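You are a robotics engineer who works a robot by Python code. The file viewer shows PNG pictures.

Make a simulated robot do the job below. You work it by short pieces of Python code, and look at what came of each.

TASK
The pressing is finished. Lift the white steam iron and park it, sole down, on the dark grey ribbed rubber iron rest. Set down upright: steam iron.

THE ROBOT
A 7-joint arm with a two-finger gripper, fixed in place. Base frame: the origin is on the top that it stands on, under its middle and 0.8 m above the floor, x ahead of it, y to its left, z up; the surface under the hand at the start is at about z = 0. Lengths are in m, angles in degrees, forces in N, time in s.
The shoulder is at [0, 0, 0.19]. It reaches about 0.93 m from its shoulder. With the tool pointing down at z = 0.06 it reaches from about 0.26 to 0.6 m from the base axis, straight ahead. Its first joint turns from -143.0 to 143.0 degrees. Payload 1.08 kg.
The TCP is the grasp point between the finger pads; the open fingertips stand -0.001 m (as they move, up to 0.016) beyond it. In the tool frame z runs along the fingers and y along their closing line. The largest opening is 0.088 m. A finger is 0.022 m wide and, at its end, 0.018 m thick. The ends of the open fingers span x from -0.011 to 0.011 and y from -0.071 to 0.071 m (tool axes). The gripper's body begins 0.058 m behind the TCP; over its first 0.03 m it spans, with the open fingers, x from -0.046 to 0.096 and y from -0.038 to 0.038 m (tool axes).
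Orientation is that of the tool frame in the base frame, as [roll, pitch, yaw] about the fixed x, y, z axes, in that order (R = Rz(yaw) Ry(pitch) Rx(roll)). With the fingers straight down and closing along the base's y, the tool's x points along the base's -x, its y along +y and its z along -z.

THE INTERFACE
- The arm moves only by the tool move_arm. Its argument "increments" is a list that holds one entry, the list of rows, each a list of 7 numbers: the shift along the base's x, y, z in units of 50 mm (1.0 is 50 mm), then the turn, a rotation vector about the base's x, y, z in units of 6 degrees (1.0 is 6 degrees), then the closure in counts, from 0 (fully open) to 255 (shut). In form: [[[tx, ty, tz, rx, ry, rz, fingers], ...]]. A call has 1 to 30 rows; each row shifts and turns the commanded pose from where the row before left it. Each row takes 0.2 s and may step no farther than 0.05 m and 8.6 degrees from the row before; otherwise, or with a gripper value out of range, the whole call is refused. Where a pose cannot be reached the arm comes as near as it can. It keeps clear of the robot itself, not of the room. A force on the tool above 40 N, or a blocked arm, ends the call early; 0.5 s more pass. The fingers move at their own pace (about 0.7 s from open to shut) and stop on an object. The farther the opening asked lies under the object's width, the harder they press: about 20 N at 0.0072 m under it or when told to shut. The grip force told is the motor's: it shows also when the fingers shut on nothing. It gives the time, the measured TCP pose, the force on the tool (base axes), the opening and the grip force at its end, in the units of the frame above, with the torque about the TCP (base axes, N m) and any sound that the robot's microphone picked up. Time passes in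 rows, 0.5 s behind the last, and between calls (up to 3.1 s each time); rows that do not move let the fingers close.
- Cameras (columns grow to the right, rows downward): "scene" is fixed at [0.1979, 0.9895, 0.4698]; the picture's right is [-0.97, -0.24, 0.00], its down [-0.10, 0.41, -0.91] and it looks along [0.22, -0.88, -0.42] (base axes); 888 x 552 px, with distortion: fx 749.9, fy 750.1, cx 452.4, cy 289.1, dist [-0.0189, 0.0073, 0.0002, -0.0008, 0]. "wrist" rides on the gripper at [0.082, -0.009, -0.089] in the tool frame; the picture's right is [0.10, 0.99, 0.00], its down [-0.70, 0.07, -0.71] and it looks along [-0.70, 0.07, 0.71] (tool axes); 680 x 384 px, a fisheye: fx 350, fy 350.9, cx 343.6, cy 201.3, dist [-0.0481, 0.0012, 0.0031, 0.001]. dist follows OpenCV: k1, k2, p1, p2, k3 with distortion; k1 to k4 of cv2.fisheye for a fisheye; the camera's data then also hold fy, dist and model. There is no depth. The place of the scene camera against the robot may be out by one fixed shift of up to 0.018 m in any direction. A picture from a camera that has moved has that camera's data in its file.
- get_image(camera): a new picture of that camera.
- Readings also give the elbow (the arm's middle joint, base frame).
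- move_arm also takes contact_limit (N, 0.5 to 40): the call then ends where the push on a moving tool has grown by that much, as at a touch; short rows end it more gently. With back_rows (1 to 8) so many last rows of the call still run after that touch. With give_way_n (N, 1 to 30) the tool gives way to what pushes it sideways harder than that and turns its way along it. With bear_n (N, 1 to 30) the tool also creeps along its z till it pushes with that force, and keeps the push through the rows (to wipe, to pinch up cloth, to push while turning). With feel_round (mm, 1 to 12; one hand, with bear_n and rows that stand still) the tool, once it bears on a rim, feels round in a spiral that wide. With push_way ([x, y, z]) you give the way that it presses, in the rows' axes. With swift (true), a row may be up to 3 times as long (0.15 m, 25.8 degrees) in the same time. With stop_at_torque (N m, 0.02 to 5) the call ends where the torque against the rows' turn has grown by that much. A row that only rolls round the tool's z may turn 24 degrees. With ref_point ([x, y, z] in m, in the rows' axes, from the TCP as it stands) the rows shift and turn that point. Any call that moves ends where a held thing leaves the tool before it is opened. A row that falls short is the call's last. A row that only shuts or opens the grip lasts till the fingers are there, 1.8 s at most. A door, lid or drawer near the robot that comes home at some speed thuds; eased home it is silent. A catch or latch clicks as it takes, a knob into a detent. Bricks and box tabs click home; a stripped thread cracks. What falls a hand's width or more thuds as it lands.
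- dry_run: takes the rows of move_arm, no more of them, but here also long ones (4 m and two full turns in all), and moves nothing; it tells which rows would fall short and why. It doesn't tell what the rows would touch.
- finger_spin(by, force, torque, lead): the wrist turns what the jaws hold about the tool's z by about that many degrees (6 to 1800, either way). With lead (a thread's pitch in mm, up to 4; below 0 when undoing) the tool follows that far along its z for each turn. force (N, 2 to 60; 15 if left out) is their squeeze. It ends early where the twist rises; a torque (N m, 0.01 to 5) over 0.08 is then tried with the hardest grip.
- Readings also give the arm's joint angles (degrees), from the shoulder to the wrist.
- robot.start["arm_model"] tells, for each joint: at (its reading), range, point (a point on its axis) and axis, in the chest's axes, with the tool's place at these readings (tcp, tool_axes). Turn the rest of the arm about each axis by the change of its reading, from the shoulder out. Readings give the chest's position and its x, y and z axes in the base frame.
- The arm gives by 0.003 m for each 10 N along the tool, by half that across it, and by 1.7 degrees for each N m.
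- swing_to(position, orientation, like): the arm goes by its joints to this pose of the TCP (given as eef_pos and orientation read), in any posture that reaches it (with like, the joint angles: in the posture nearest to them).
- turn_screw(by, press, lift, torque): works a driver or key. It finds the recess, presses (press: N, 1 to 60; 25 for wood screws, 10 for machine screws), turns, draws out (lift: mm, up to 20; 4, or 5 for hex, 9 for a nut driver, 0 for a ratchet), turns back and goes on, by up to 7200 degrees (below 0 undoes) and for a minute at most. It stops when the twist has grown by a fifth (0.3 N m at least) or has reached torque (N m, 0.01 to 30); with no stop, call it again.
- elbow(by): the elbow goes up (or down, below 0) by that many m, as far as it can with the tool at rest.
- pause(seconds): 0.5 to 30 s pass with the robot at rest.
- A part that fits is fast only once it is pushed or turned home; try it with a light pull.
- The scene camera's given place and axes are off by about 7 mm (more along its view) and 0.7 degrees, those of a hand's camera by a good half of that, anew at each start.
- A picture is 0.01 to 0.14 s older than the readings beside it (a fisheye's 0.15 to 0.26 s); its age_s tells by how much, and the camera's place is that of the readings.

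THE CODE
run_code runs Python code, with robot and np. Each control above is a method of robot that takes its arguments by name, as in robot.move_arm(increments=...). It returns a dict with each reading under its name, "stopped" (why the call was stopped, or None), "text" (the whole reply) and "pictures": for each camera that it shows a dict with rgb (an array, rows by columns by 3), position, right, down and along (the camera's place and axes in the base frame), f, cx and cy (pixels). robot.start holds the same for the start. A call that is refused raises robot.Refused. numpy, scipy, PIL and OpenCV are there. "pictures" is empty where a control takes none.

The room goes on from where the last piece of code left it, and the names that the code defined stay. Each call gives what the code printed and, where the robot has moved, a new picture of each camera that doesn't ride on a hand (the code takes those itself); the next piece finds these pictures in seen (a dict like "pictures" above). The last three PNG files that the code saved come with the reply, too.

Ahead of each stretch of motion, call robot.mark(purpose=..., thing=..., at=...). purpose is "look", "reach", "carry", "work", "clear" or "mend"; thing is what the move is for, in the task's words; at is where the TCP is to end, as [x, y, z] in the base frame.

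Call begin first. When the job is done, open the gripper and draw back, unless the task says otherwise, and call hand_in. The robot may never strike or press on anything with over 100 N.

Request:
begin()

```text
The code runs in /workdir/runs/start0.
time: 0.0
eef_pos: [0.4021, 0.3292, 0.2672]
orientation: [-180.0, 0.0, 179.9]
ft_force: [-0.4, -0.1, 0.7]
ft_torque: [0.03, -0.01, 0.01]
gripper_width: 0.088
grip_force: 0.0
joint angles: [-22.0, 16.9, -11.8, 9.8, 14.7, 29.3, 40.1]
elbow: [0.2598, 0.2111, 0.5267]
chest position: [0.0011, 0.0001, 0.2753]
chest axes: [[1.0, 0.0002, 0.0], [-0.0002, 1.0, 0.0], [0.0, 0.0, 1.0]]
at 0 s; pictures: scene
```

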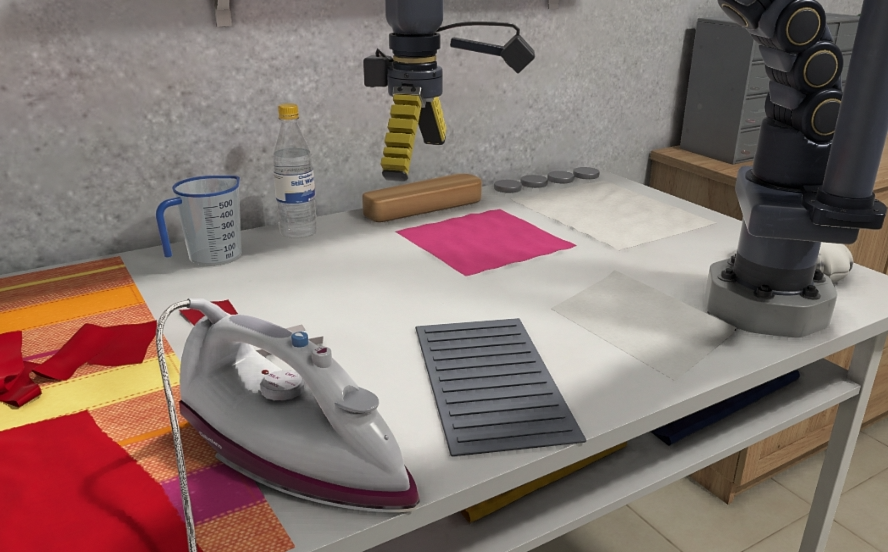

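```python
from PIL import Image
import cv2
print(robot.start.keys())
print(robot.start['text'])
print(robot.start['arm_model'])
s=robot.get_image(camera='scene'); w=robot.get_image(camera='wrist')
print(s.keys())
S0=s['pictures']['scene']; W0=w['pictures']['wrist']
for p in (S0,W0): print({k:v for k,v in p.items() if k!='rgb'})
Image.fromarray(S0['rgb']).resize((1776,1104),Image.LANCZOS).save('s0.png')
Image.fromarray(W0['rgb']).resize((1360,768),Image.LANCZOS).save('w0.png')
```

```text
dict_keys(['stopped', 'text', 'time', 'eef_pos', 'orientation', 'ft_force', 'ft_torque', 'gripper_width', 'grip_force', 'joint angles', 'elbow', 'chest position', 'chest axes', 'pictures', 'arm_model'])
time: 0.0
eef_pos: [0.4021, 0.3292, 0.2672]
orientation: [-180.0, 0.0, 179.9]
ft_force: [-0.4, -0.1, 0.7]
ft_torque: [0.03, -0.01, 0.01]
gripper_width: 0.088
grip_force: 0.0
joint angles: [-22.0, 16.9, -11.8, 9.8, 14.7, 29.3, 40.1]
elbow: [0.2598, 0.2111, 0.5267]
chest position: [0.0011, 0.0001, 0.2753]
chest axes: [[1.0, 0.0002, 0.0], [-0.0002, 1.0, 0.0], [0.0, 0.0, 1.0]]
{'at': [-22.0, 16.93, -11.81, 9.75, 14.69, 29.29, 40.12], 'range': [[-141.0, 141.0], [-24.0, 37.0], [-36.0, 36.0], [-17.0, 37.0], [-164.0, 164.0], [-39.0, 39.0], [-172.0, 172.0]], 'point': [[0.0, 0.0, -0.085], [0.0441, 0.0178, 0.1002], [0.1195, 0.0607, 0.1703], [0.2603, 0.2097, 0.2506], [0.3032, 0.2458, 0.2485], [0.4016, 0.3289, 0.1683], [0.4016, 0.3289, 0.1083]], 'axis': [[0.0, 0.0, -1.0], [-1.1239, 2.7815, 0.0], [1.1722, 0.4736, -1.5497], [-2.5247, 2.9324, -1.0135], [0.7637, 0.6444, -0.0379], [-1.9347, 2.2928, 0.0003], [-0.0006, -0.0004, -1.0]], 'slides': [False, False, False, False, False, False, False], 'tcp': [0.4015, 0.3288, -0.0066], 'tool_axes': [[-1.0, -0.0007, 0.0006], [-0.0007, 1.0, -0.0004], [-0.0006, -0.0004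, -1.0]]}
dict_keys(['stopped', 'text', 'taken', 'pictures'])
{'position': array([0.1979, 0.9895, 0.4698]), 'right': array([-0.9713, -0.238 ,  0.    ]), 'down': array([-0.1004,  0.4097, -0.9067]), 'along': array([ 0.2158, -0.8806, -0.4218]), 'f': 749.9, 'cx': 452.4, 'cy': 289.1, 'fy': 750.1, 'dist': array([-0.0189,  0.0073,  0.0002, -0.0008,  0.    ]), 'model': 'radial', 'age_s': 0.096}
{'position': array([0.3185, 0.3202, 0.357 ]), 'right': array([-1.030e-01,  9.947e-01, -4.000e-04]), 'down': array([0.7017, 0.073 , 0.7088]), 'along': array([ 0.705 ,  0.0728, -0.7054]), 'f': 350.0, 'cx': 343.6, 'cy': 201.3, 'fy': 350.9, 'dist': array([-0.0481,  0.0012,  0.0031,  0.001 ]), 'model': 'fisheye', 'age_s': 0.217}
at 0 s; pictures: s0.png, w0.png
```

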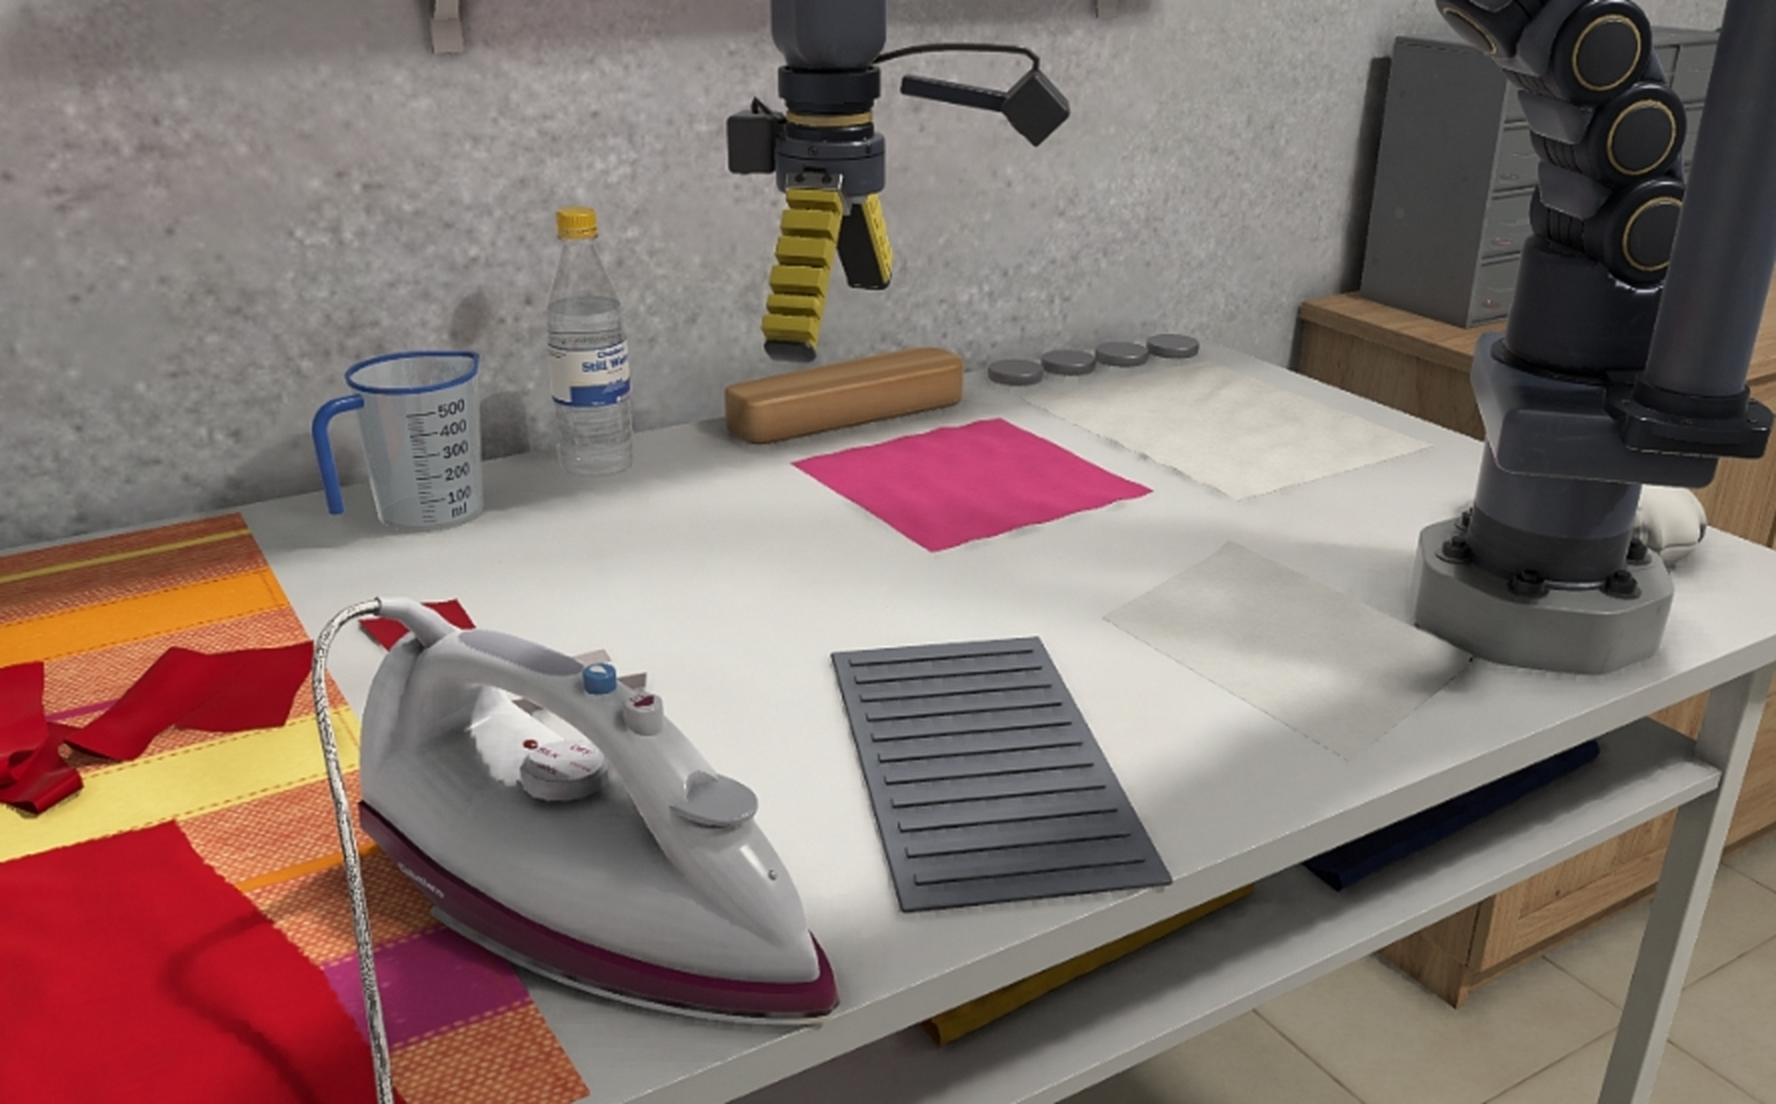

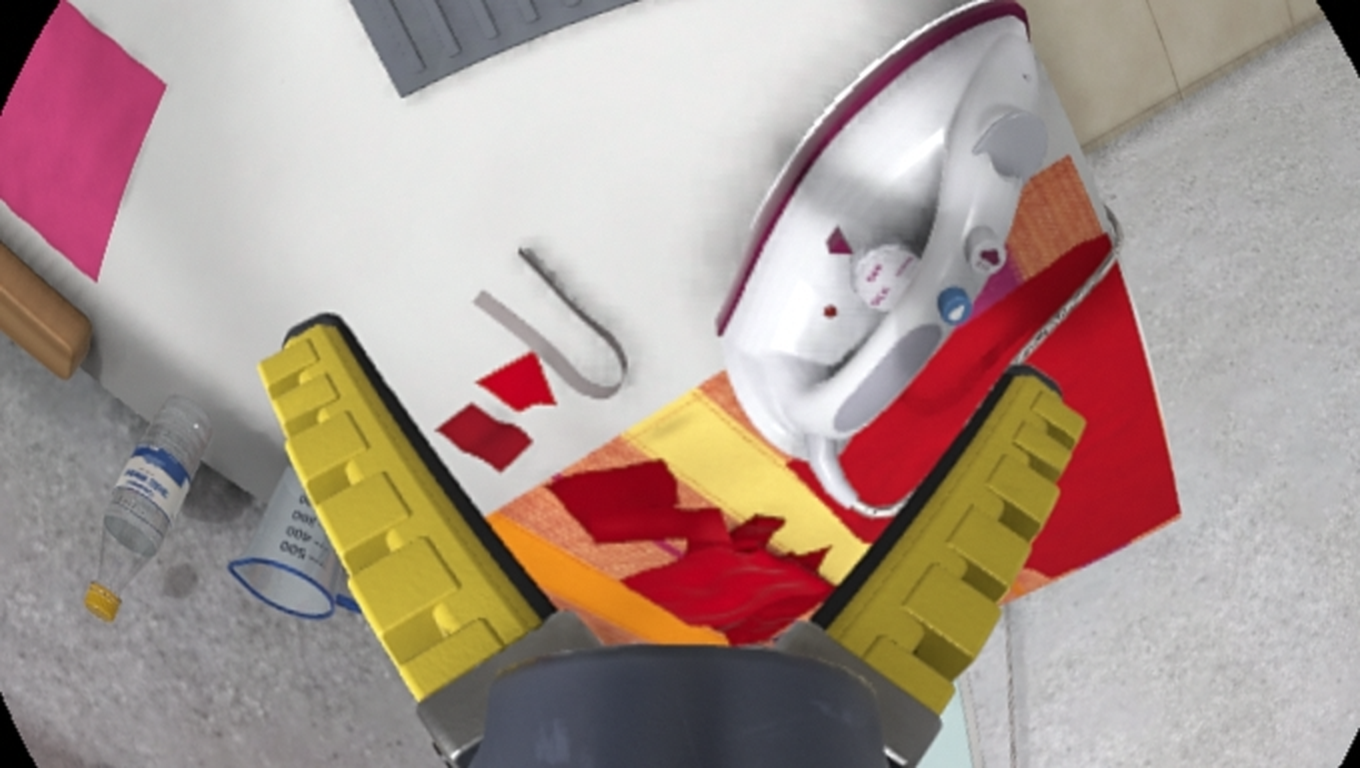

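```python
def Kof(p): return np.array([[p['f'],0,p['cx']],[0,p['fy'],p['cy']],[0,0,1.]])
def Rof(p): return np.array([p['right'],p['down'],p['along']])
def ray(p,uv):
    a=np.array(uv,float).reshape(1,1,2)
    if p['model']=='fisheye': n=cv2.fisheye.undistortPoints(a,Kof(p),np.array(p['dist']))
    else: n=cv2.undistortPoints(a,Kof(p),np.array(p['dist']))
    d=Rof(p).T@np.array([n[0,0,0],n[0,0,1],1.]); return np.array(p['position']),d/np.linalg.norm(d)
def onz(p,uv,z=0):
    o,d=ray(p,uv); return o+d*(z-o[2])/d[2]
def proj(p,X):
    X=np.atleast_2d(np.array(X,float)); c=(X-p['position'])@Rof(p).T
    if p['model']=='fisheye': u,_=cv2.fisheye.projectPoints(c.reshape(-1,1,3),np.zeros(3),np.zeros(3),Kof(p),np.array(p['dist']))
    else: u,_=cv2.projectPoints(c.reshape(-1,1,3),np.zeros(3),np.zeros(3),Kof(p),np.array(p['dist']))
    return u.reshape(-1,2)
def tri(*obs):
    A=np.zeros((3,3));b=np.zeros(3);rs=[]
    for p,uv in obs:
        o,d=ray(p,uv);M=np.eye(3)-np.outer(d,d);A+=M;b+=M@o;rs.append((o,M))
    X=np.linalg.solve(A,b); return X,[round(float(np.linalg.norm(M@(X-o))),4) for o,M in rs]
def crop(p,box,k,name,grid=20):
    x0,y0,x1,y1=box
    im=cv2.resize(p['rgb'][y0:y1,x0:x1],None,fx=k,fy=k,interpolation=cv2.INTER_CUBIC).copy()
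    if grid:
        for x in range((x0//grid+1)*grid,x1,grid):
            X=int((x-x0+.5)*k); cv2.line(im,(X,0),(X,8),(0,255,0),1); cv2.putText(im,str(x),(X-12,20),0,.4,(0,160,0),1)
            for y in range((y0//grid+1)*grid,y1,grid): cv2.circle(im,(X,int((y-y0+.5)*k)),1,(0,200,0),-1)
        for y in range((y0//grid+1)*grid,y1,grid):
            Y=int((y-y0+.5)*k); cv2.line(im,(0,Y),(8,Y),(0,255,0),1); cv2.putText(im,str(y),(10,Y+4),0,.4,(0,160,0),1)
    Image.fromarray(im).save(name)
np.set_printoptions(precision=4,suppress=True)
crop(S0,(140,280,440,530),5,'a.png'); crop(W0,(340,0,600,280),4,'b.png'); crop(S0,(400,300,600,470),6,'c.png')
for uv in [(416,326),(519.5,318.5),(586,441),(451,455.5)]: print('rest',onz(S0,uv,0.004))
print('rest corner w',onz(W0,(201.5,48),0.004))
for n,a,b in [('blue',(299.5,336),(477.5,154)),('red',(321.5,350.5),(495,129)),('lamp',(265,372),(415,155.5)),('nozzle',(386.5,437),(513,38)),('cordend',(189,303),(428,251)),('corner',(416,326),(201.5,48))]:
    print(n,tri((S0,a),(W0,b)))
```

```text
rest [0.4556 0.1417 0.004 ]
rest [0.3251 0.0873 0.004 ]
rest [0.2149 0.3435 0.004 ]
rest [0.3439 0.3995 0.004 ]
rest corner w [0.4499 0.1763 0.004 ]
blue (array([0.4704, 0.4448, 0.1447]), [0.0034, 0.0034])
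red (array([0.4464, 0.4543, 0.139 ]), [0.0024, 0.0024])
lamp (array([0.5266, 0.4146, 0.0808]), [0.0036, 0.0036])
nozzle (array([0.3818, 0.4779, 0.0751]), [0.0009, 0.0009])
cordend (array([0.587 , 0.4325, 0.1564]), [0.0049, 0.0049])
corner (array([0.4415, 0.1862, 0.0283]), [0.0006, 0.0006])
at 0 s; pictures: a.png, b.png, c.png
```

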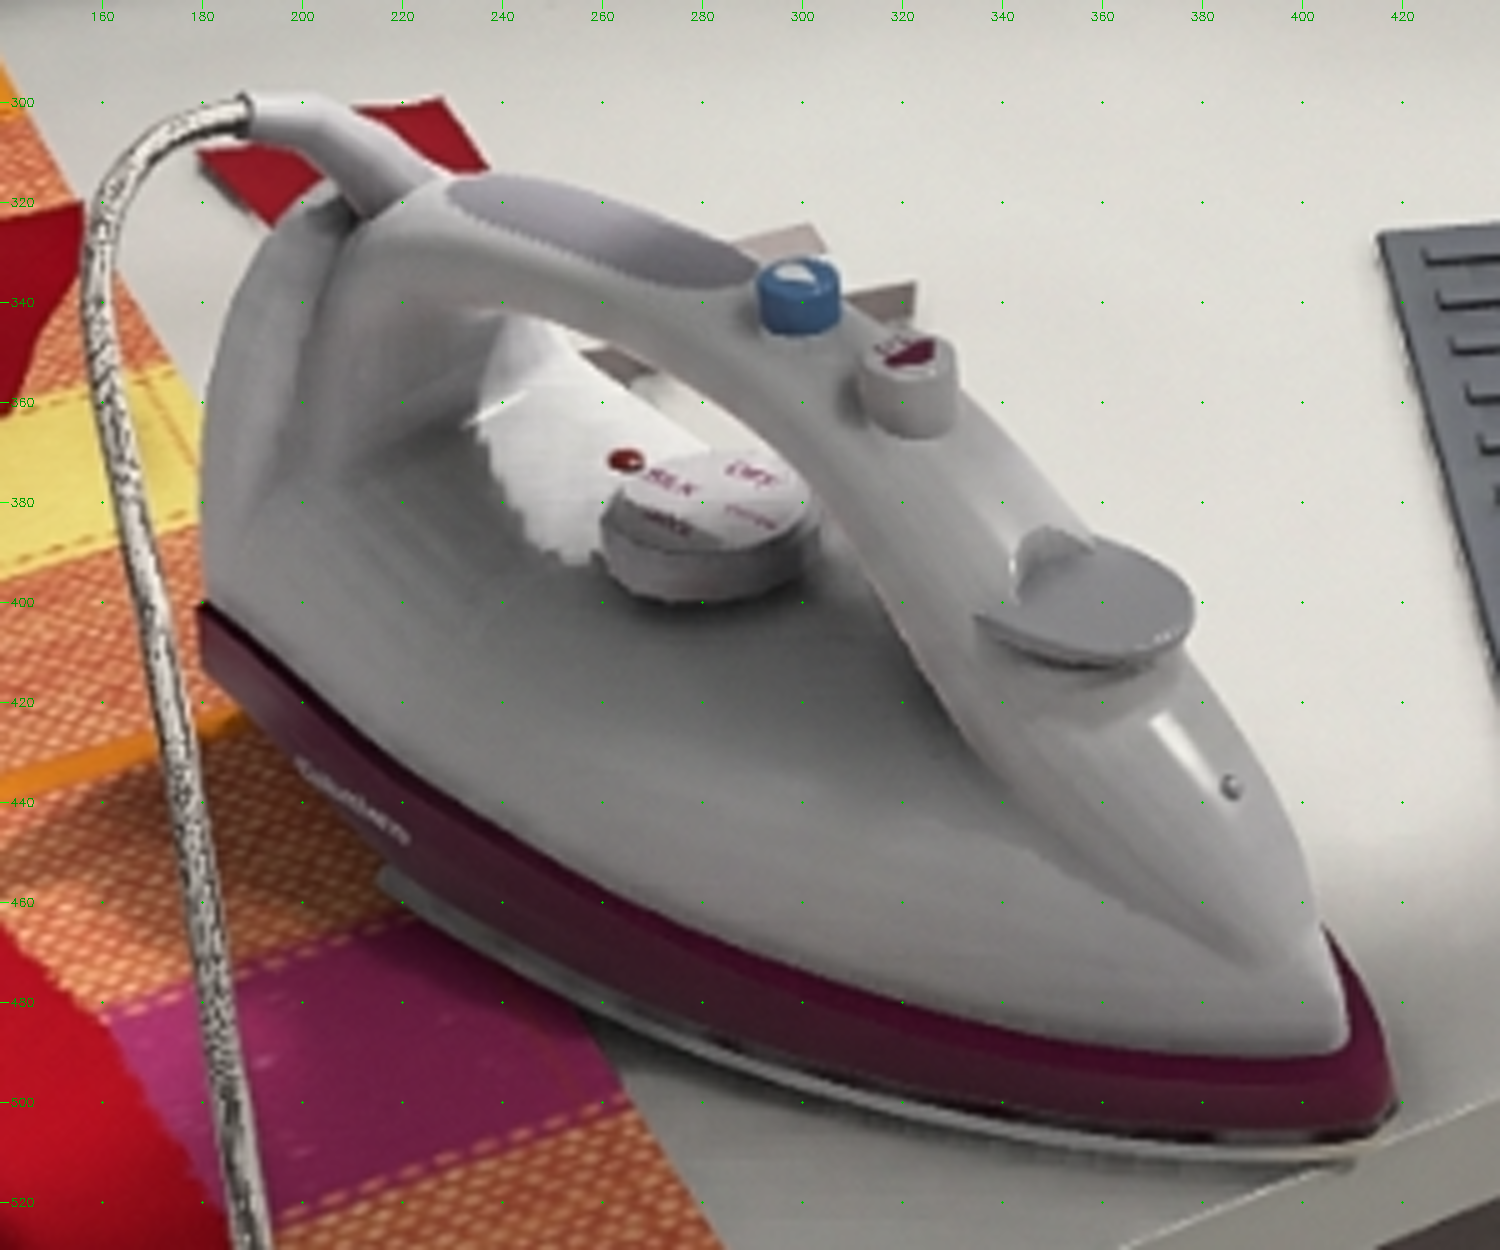

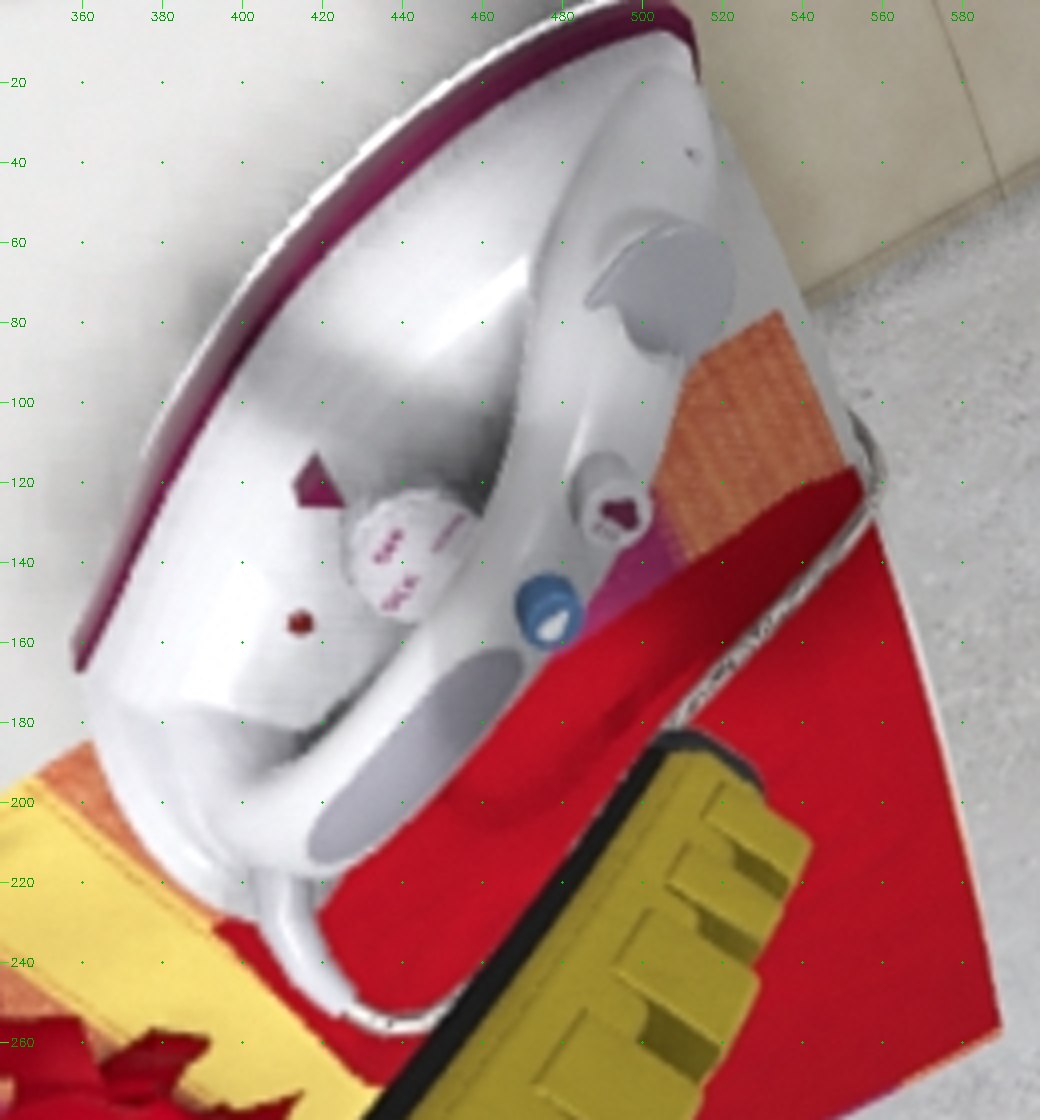

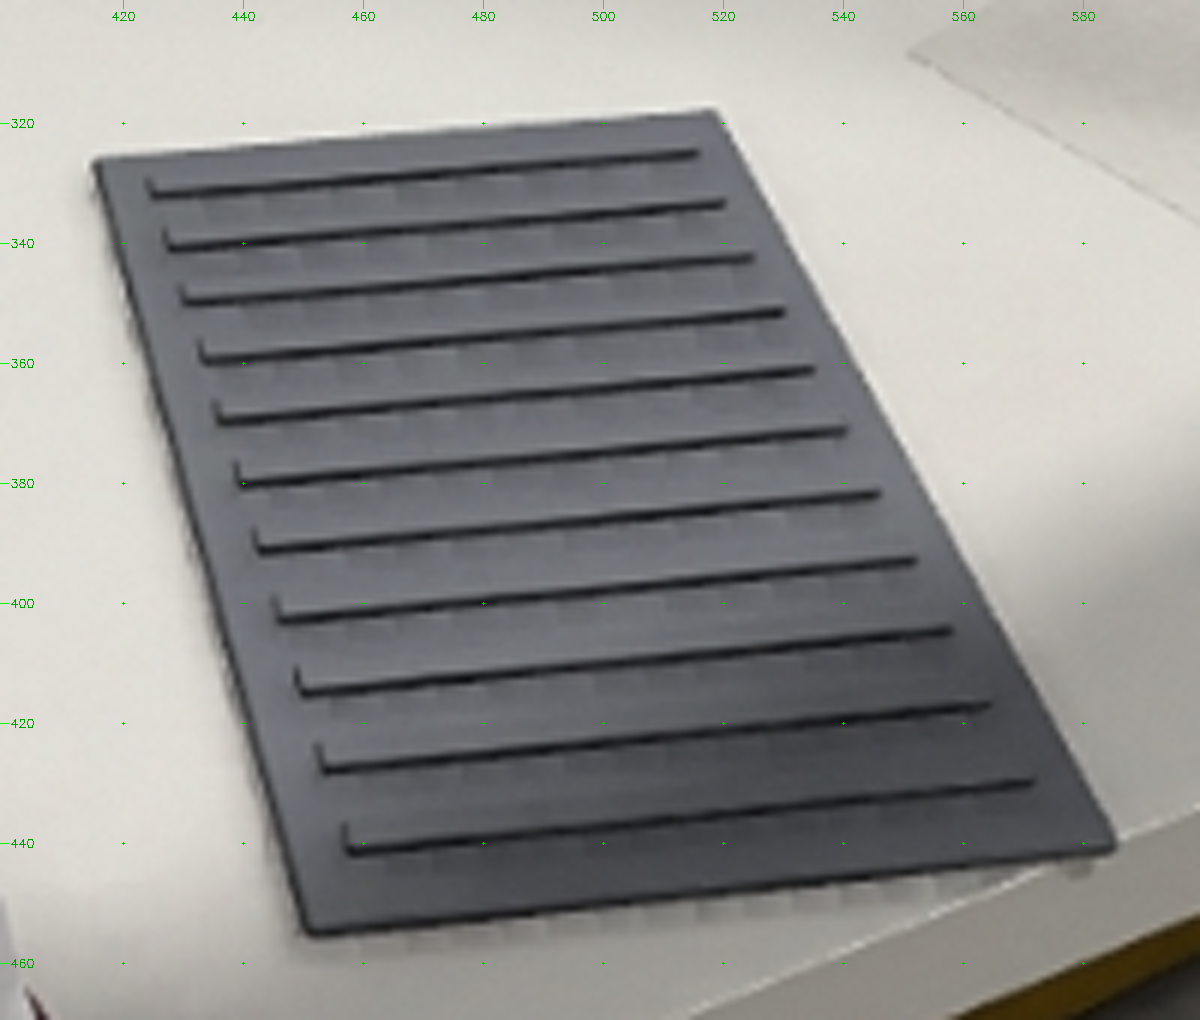

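```python
crop(W0,(0,0,340,260),4,'a.png'); crop(S0,(0,240,320,552),4,'b.png'); crop(S0,(340,0,620,290),4,'c.png')
```

```text
at 0 s; pictures: a.png, b.png, c.png
```

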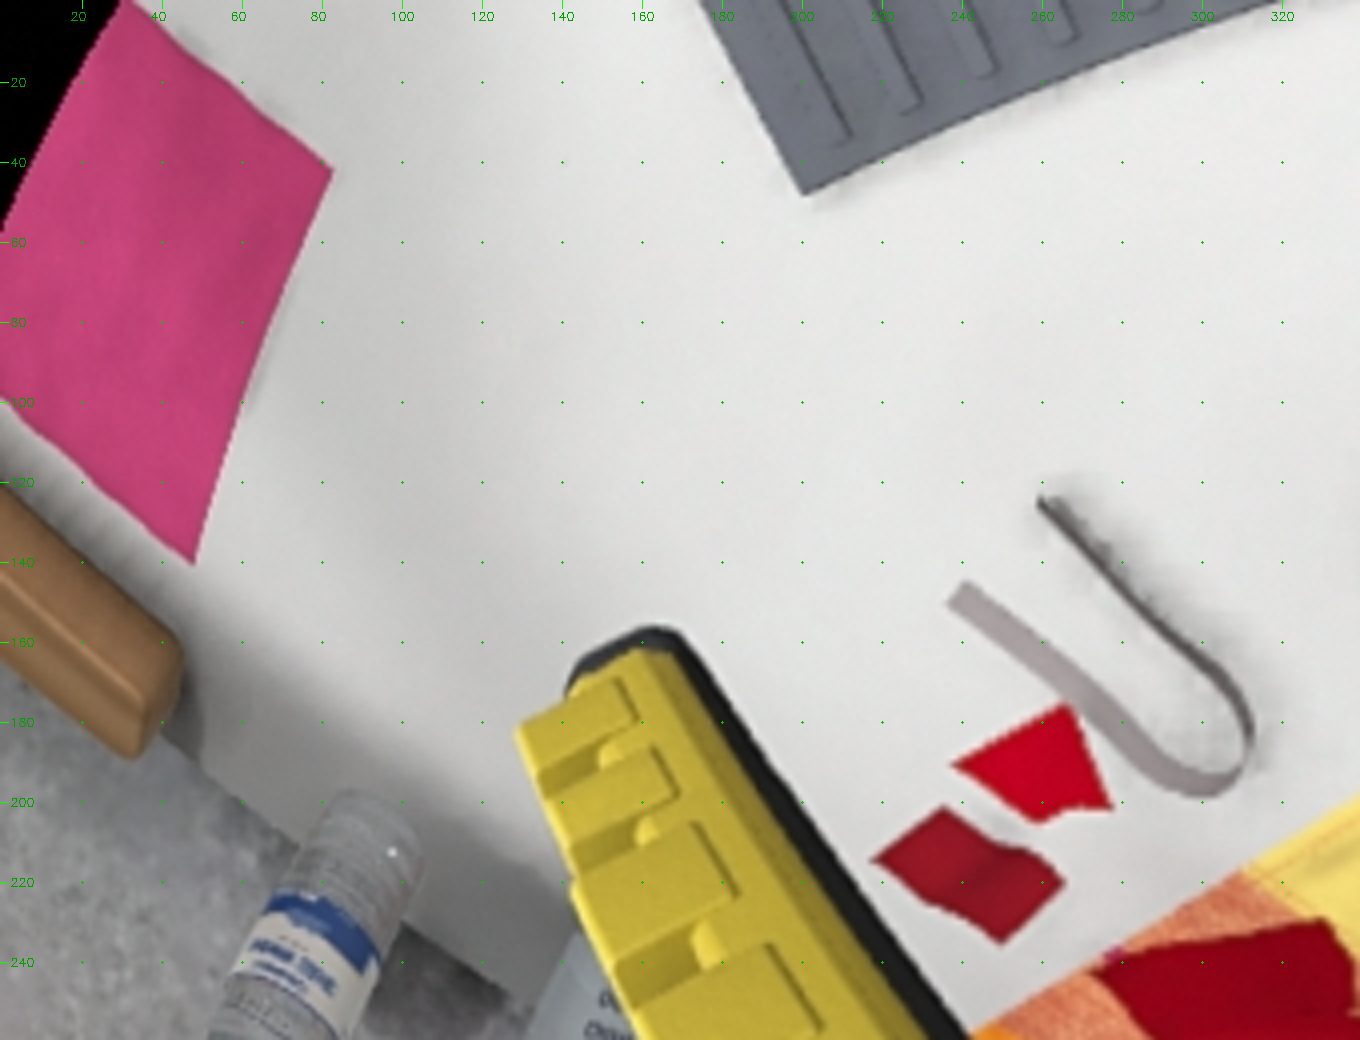

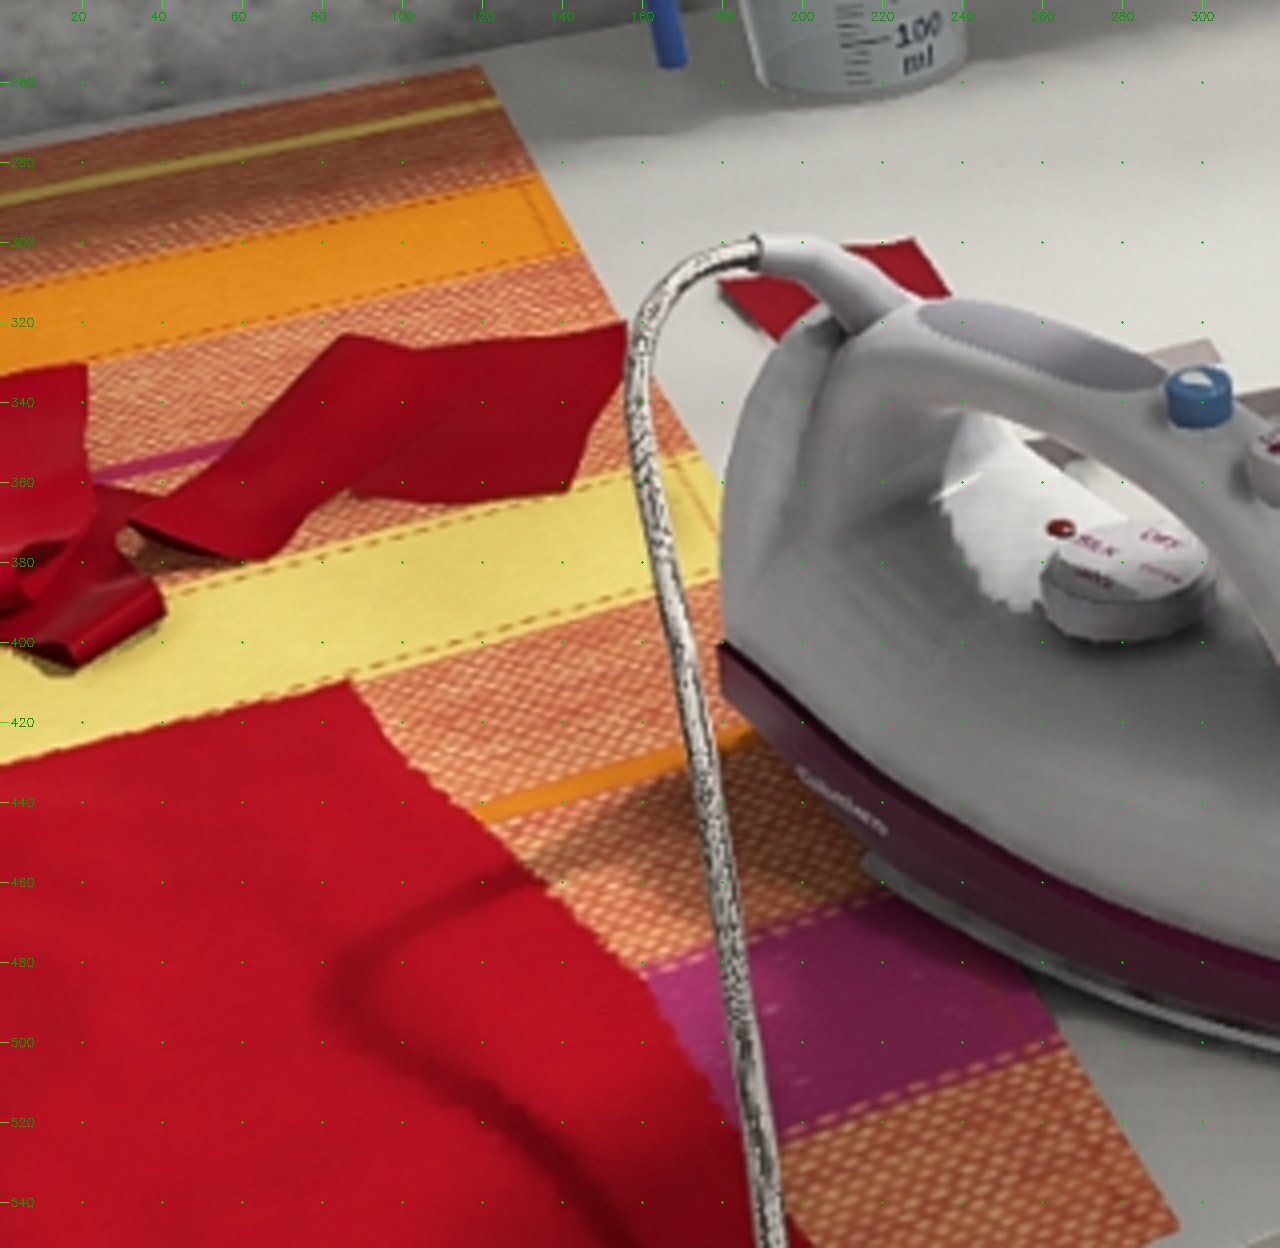

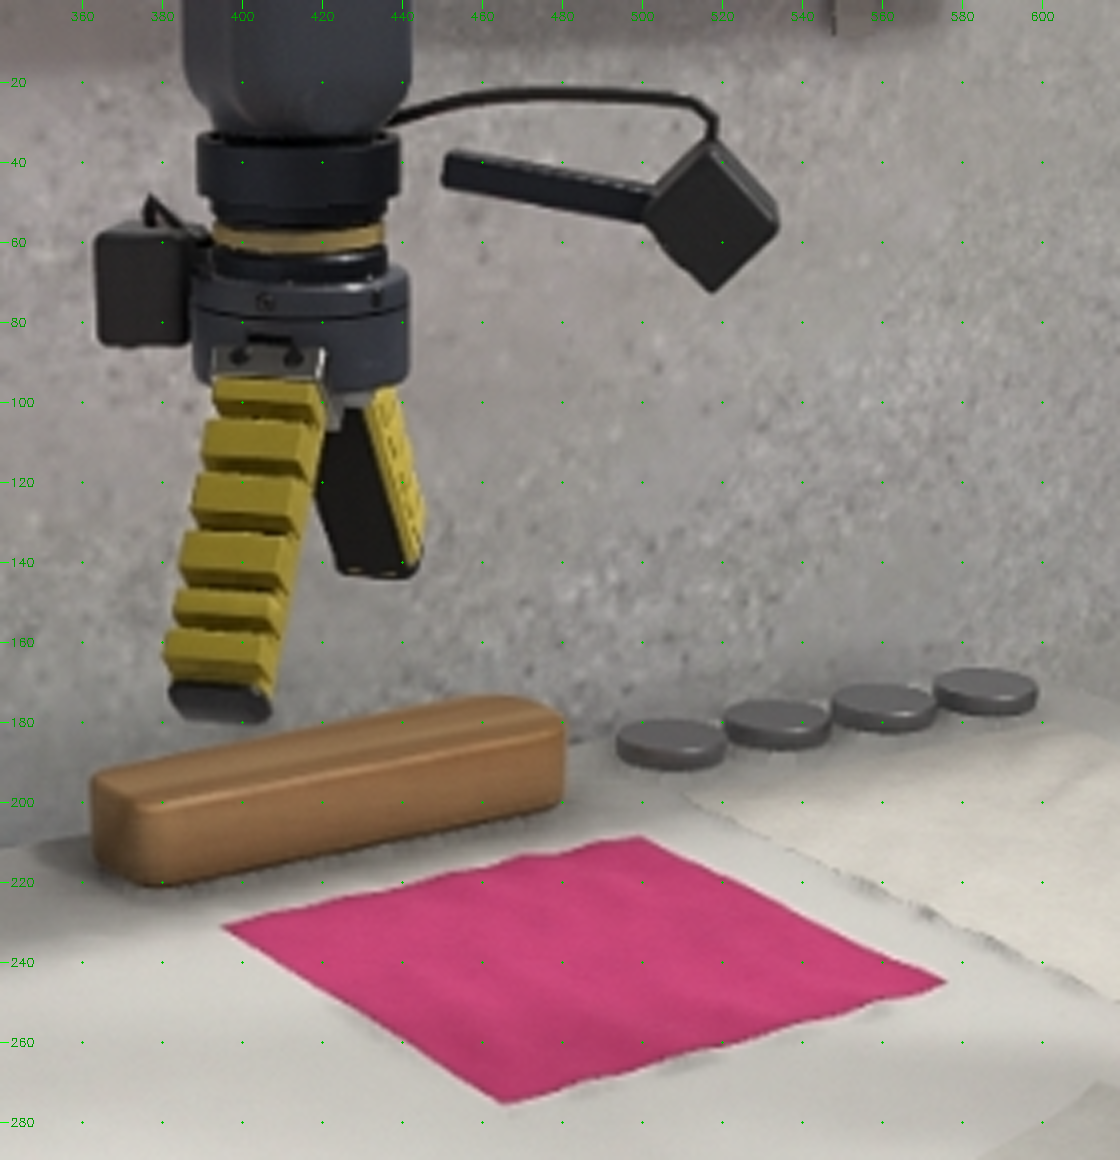

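```python
crop(S0,(680,180,888,360),6,'a.png'); crop(W0,(200,140,460,340),5,'b.png')
print(proj(S0,[[0,0,0],[0,0,0.05],[0,0,0.1],[0.4021,0.3292+.044,0.2682],[0.4021,0.3292-.044,0.2682],[0.4021,0.3292,0.2672+.1]]))
print(proj(W0,[[0.4021,0.3292+.044,0.2682],[0.4021,0.3292-.044,0.2682]]))
def ortho(p,z,xr=(0.1,0.8),yr=(-0.15,0.7),res=0.00075):
    xs=np.arange(xr[1],xr[0],-res); ys=np.arange(yr[1],yr[0],-res)
    Xg,Yg=np.meshgrid(xs,ys,indexing='ij'); P=np.stack([Xg,Yg,np.full_like(Xg,z)],-1).reshape(-1,3)
    u=proj(p,P); bad=((P-p['position'])@p['along'])<0.02; u[bad]=-10
    u=u.reshape(len(xs),len(ys),2).astype(np.float32)
    return cv2.remap(p['rgb'],u[...,0],u[...,1],cv2.INTER_CUBIC)
Image.fromarray((ortho(S0,0)//2+ortho(W0,0)//2)).save('c.png')
```

```text
[[763.5019 318.557 ]
 [769.9841 285.4894]
 [776.7169 251.0175]
 [394.743  188.4209]
 [421.6589 162.7796]
 [406.2407  67.4213]]
[[461.3852 200.2024]
 [222.1062 182.1143]]
at 0 s; pictures: a.png, b.png, c.png
```

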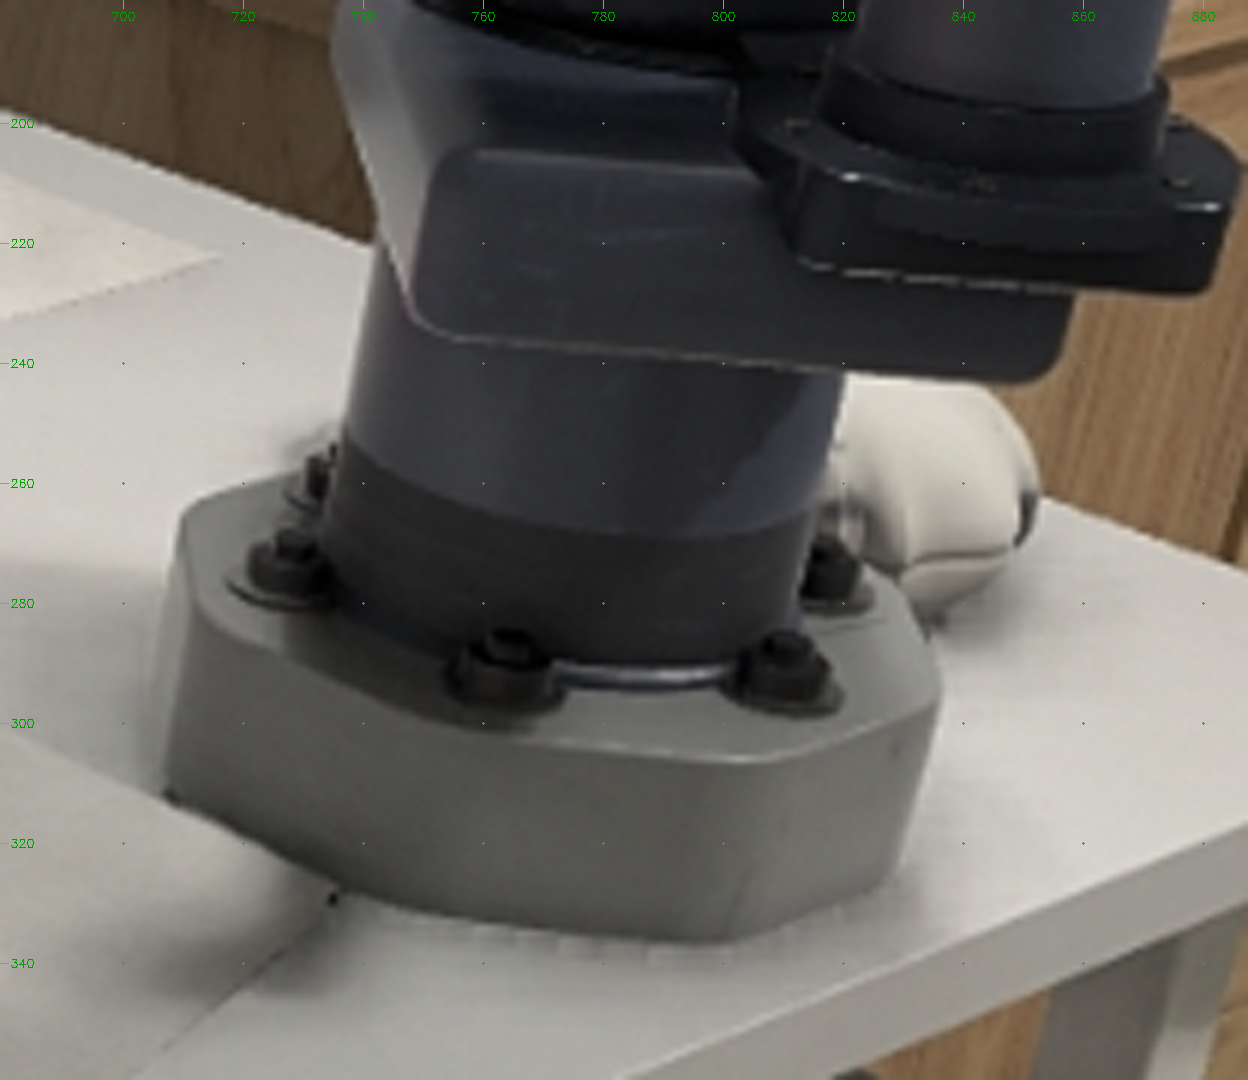

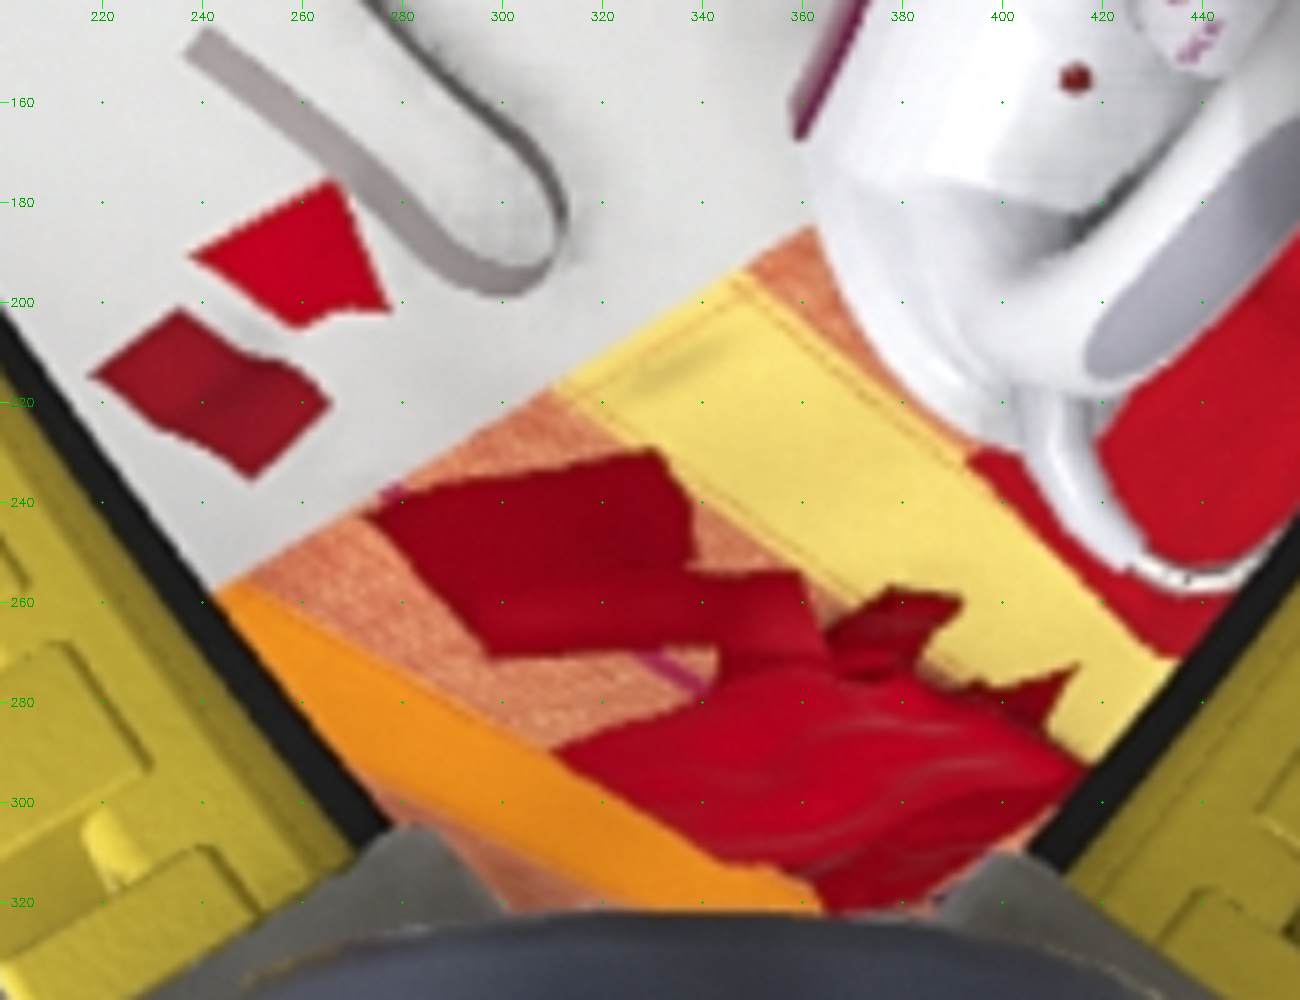

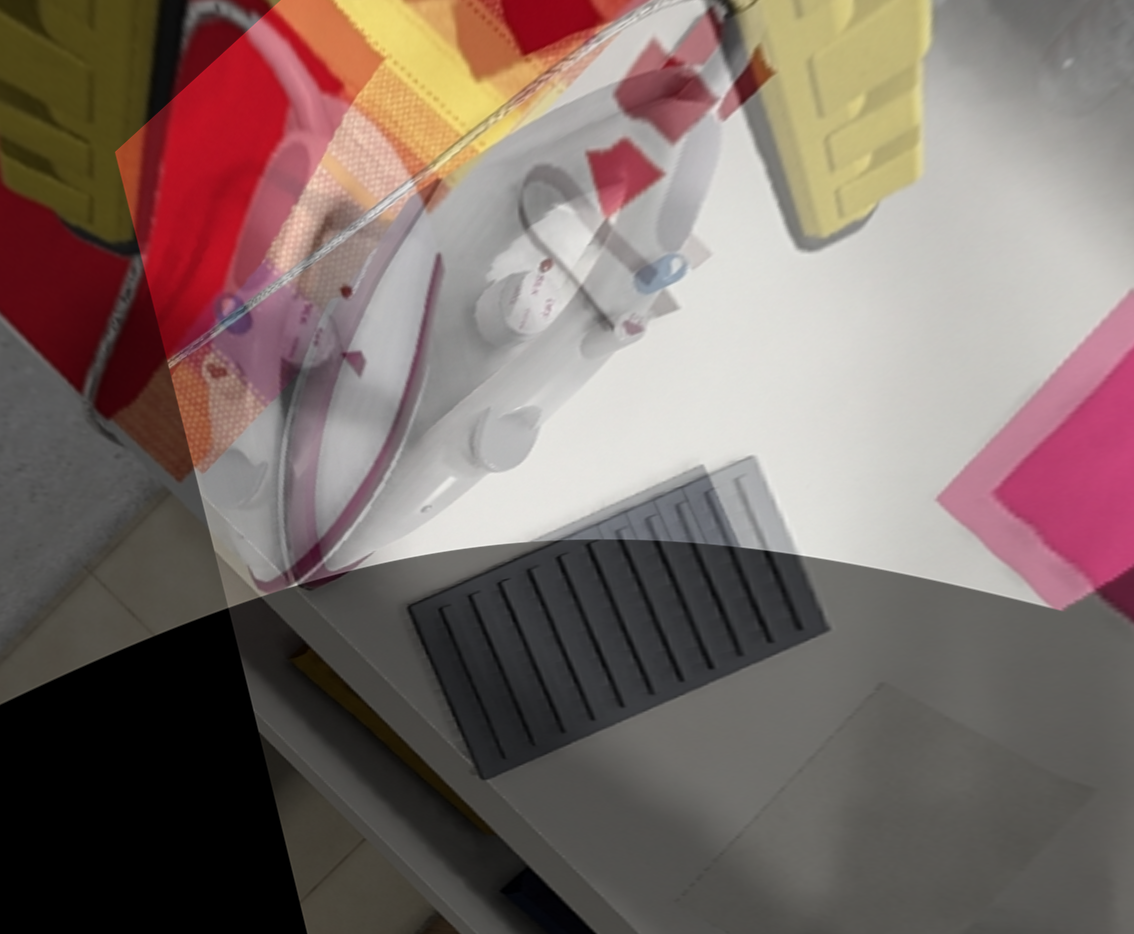

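```python
from scipy.optimize import least_squares
from scipy.spatial.transform import Rotation as Rot
def adj(p,x):
    # x: shift (cam axes), rotvec (cam axes)
    R=Rof(p); q=dict(p); q['position']=np.array(p['position'])+R.T@x[:3]
    R2=Rot.from_rotvec(x[3:6]).as_matrix()@R; q['right'],q['down'],q['along']=R2; return q
pics={'S0':S0,'W0':W0}
pts={ # name:(zprior,sig,obs)
'rest1':(0.004,0.002,{'S0':(415,326),'W0':(200.7,48)}),
'pink1':(0.001,0.001,{'S0':(395,231.3),'W0':(47.7,140.7)}),
'pink2':(0.001,0.001,{'S0':(465.5,275.5),'W0':(82.8,41.8)}),
'strc':(0.001,0.001,{'S0':(294.3,546.5),'W0':(534,76.7)}),
'redc':(0.002,0.001,{'S0':(87,409.5),'W0':(392.5,231.5)}),
'yel':(0.001,0.001,{'S0':(173.5,351.3),'W0':(310,217)}),
'scr1':(0.002,0.003,{'S0':(228,299),'W0':(217,214.5)}),
'scr2':(0.002,0.003,{'S0':(178.5,310),'W0':(250,235.7)}),
'scr3':(0.002,0.003,{'S0':(237.5,313),'W0':(235.3,201)}),
'rib1':(0.003,0.005,{'S0':(156.3,319.5),'W0':(271,242)}),
'rib2':(0.003,0.005,{'S0':(141.5,362),'W0':(331,229.3)}),
'blue':(0.13,1,{'S0':(299.2,334.7),'W0':(477.7,155.7)}),
'red':(0.13,1,{'S0':(321.7,350.3),'W0':(494.5,127.8)}),
'lamp':(0.07,1,{'S0':(264.7,371.5),'W0':(414.5,155.2)}),
'noz':(0.07,1,{'S0':(386,437),'W0':(512.7,38)}),
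'cord':(0.14,1,{'S0':(189,302.5),'W0':(427,251.5)}),
'off':(0.08,1,{'S0':(290,374.3),'W0':(436.5,135.8)}),
'silk':(0.08,1,{'S0':(274,376),'W0':(439.5,147.7)}),
'cap':(0.2,1,{'S0':(288.2,111),'W0':(51,300.5)}),
}
axes_obs=[('S0',(414.5,82),(0.4021,0.3292)),('S0',(414.0,10),(0.4021,0.3292)),('S0',(777.5,250),(0,0))]
def bundle():
    names=list(pts)
    X0=[tri(*[(pics[k],uv) for k,uv in pts[n][2].items()])[0] for n in names]
    def cams(x): return {k:adj(p,x[:6] if k[0]=='S' else x[6:12]) for k,p in pics.items()}
    def res(x):
        C=cams(x); r=list(x[:3]/[.01,.01,.014])+list(x[3:6]/np.radians(.6))+list(x[6:9]/[.003,.003,.004])+list(x[9:12]/np.radians(.35))+[x[12]/0.002]
        for i,n in enumerate(names):
            X=x[13+3*i:16+3*i]; r.append((X[2]-x[12]-pts[n][0])/pts[n][1])
            for k,uv in pts[n][2].items(): r+=list((proj(C[k],X)[0]-uv)/0.7)
        for k,uv,xy in axes_obs:
            o,d=ray(C[k],uv); nn=np.cross(d,[0,0,1]); nn/=np.linalg.norm(nn); r.append(nn@(np.array([*xy,0])-o)/0.002)
        return np.array(r)
    o=least_squares(res,np.r_[np.zeros(13),np.ravel(X0)],loss='soft_l1',x_scale=0.01)
    x=o.x; print('cost',o.cost,'S',x[:3],np.degrees(x[3:6]),'W',x[6:9],np.degrees(x[9:12]),'z',x[12])
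    C=cams(x); P={n:x[13+3*i:16+3*i] for i,n in enumerate(names)}
    for n in names: print(n,P[n],[np.round(proj(C[k],P[n])[0]-uv,1).tolist() for k,uv in pts[n][2].items()])
    print(o.fun[-len(axes_obs):])
    return x,C,P
xb,C,P=bundle()
rc=np.array([onz(C['S0'],uv,0.004) for uv in [(415,326),(519,317.8),(585.5,440.3),(450.5,454.5)]])
print(rc,rc.mean(0),[np.linalg.norm(rc[i]-rc[i-1]) for i in range(4)])
d=(rc[2]+rc[3]-rc[0]-rc[1]); print(np.degrees(np.arctan2(d[1],d[0])))
print(proj(C['S0'],[[0.4021,0.3292+.06,0.2682],[0.4021,0.3292-.06,0.2682],C['W0']['position']]))
```

```text
cost 4.194950006237763 S [-0.0047  0.0048 -0.0031] [ 0.598  -0.0178  0.5964] W [ 0.0006  0.0015 -0.0012] [ 0.1121  0.0829 -0.1035] z -0.0004984932641804755
rest1 [0.4514 0.1748 0.0037] [[0.0, 0.1], [-0.0, 0.0]]
pink1 [ 0.5846 -0.1512  0.0004] [[-0.1, -0.3], [0.1, -0.3]]
pink2 [ 0.4255 -0.0022  0.0007] [[-0.1, 0.2], [-0.2, -0.1]]
strc [0.4401 0.5673 0.0003] [[-0.0, -0.1], [0.1, -0.1]]
redc [0.7379 0.4422 0.0015] [[0.0, 0.0], [0.0, 0.1]]
yel [0.7182 0.3092 0.0008] [[0.2, 0.5], [-0.2, 0.5]]
scr1 [0.7286 0.1591 0.    ] [[-0.0, -0.2], [0.1, -0.1]]
scr2 [0.774  0.21   0.0015] [[0.0, 0.0], [0.0, 0.0]]
scr3 [0.6946 0.1945 0.0001] [[0.0, -0.1], [0.1, 0.0]]
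rib1 [0.7839 0.2456 0.0036] [[0.1, 0.1], [-0.0, 0.2]]
rib2 [0.7391 0.3434 0.0032] [[-0.1, -0.1], [0.0, -0.3]]
blue [0.4767 0.4512 0.1355] [[-0.0, -0.0], [0.0, -0.0]]
red [0.4511 0.4608 0.1283] [[0.2, 0.1], [-0.0, 0.2]]
lamp [0.5345 0.4185 0.0675] [[0.1, 0.1], [-0.0, 0.2]]
noz [0.3849 0.4852 0.0641] [[-0.1, -0.0], [0.0, -0.1]]
cord [0.5963 0.4364 0.1458] [[-0.3, -0.5], [0.0, -0.8]]
off [0.4998 0.4319 0.0779] [[0.2, 0.1], [-0.0, 0.2]]
silk [0.5134 0.4389 0.0781] [[0.0, 0.0], [-0.0, 0.0]]
cap [ 0.7426 -0.1048  0.2056] [[0.0, 0.2], [-0.1, 0.2]]
[-0.1954 -0.3533  0.3685]
[[0.4513 0.1751 0.004 ]
 [0.3246 0.1175 0.004 ]
 [0.2157 0.3633 0.004 ]
 [0.3422 0.4198 0.004 ]] [0.3335 0.2689 0.004 ] [np.float64(0.2679306252793489), np.float64(0.1392258112131945), np.float64(0.26885945615198986), np.float64(0.1385079236940691)]
113.9568429254027
[[395.5437 180.1661]
 [431.815  146.2138]
 [506.9266  66.8848]]
at 0 s; pictures: none, as the robot has not moved
```

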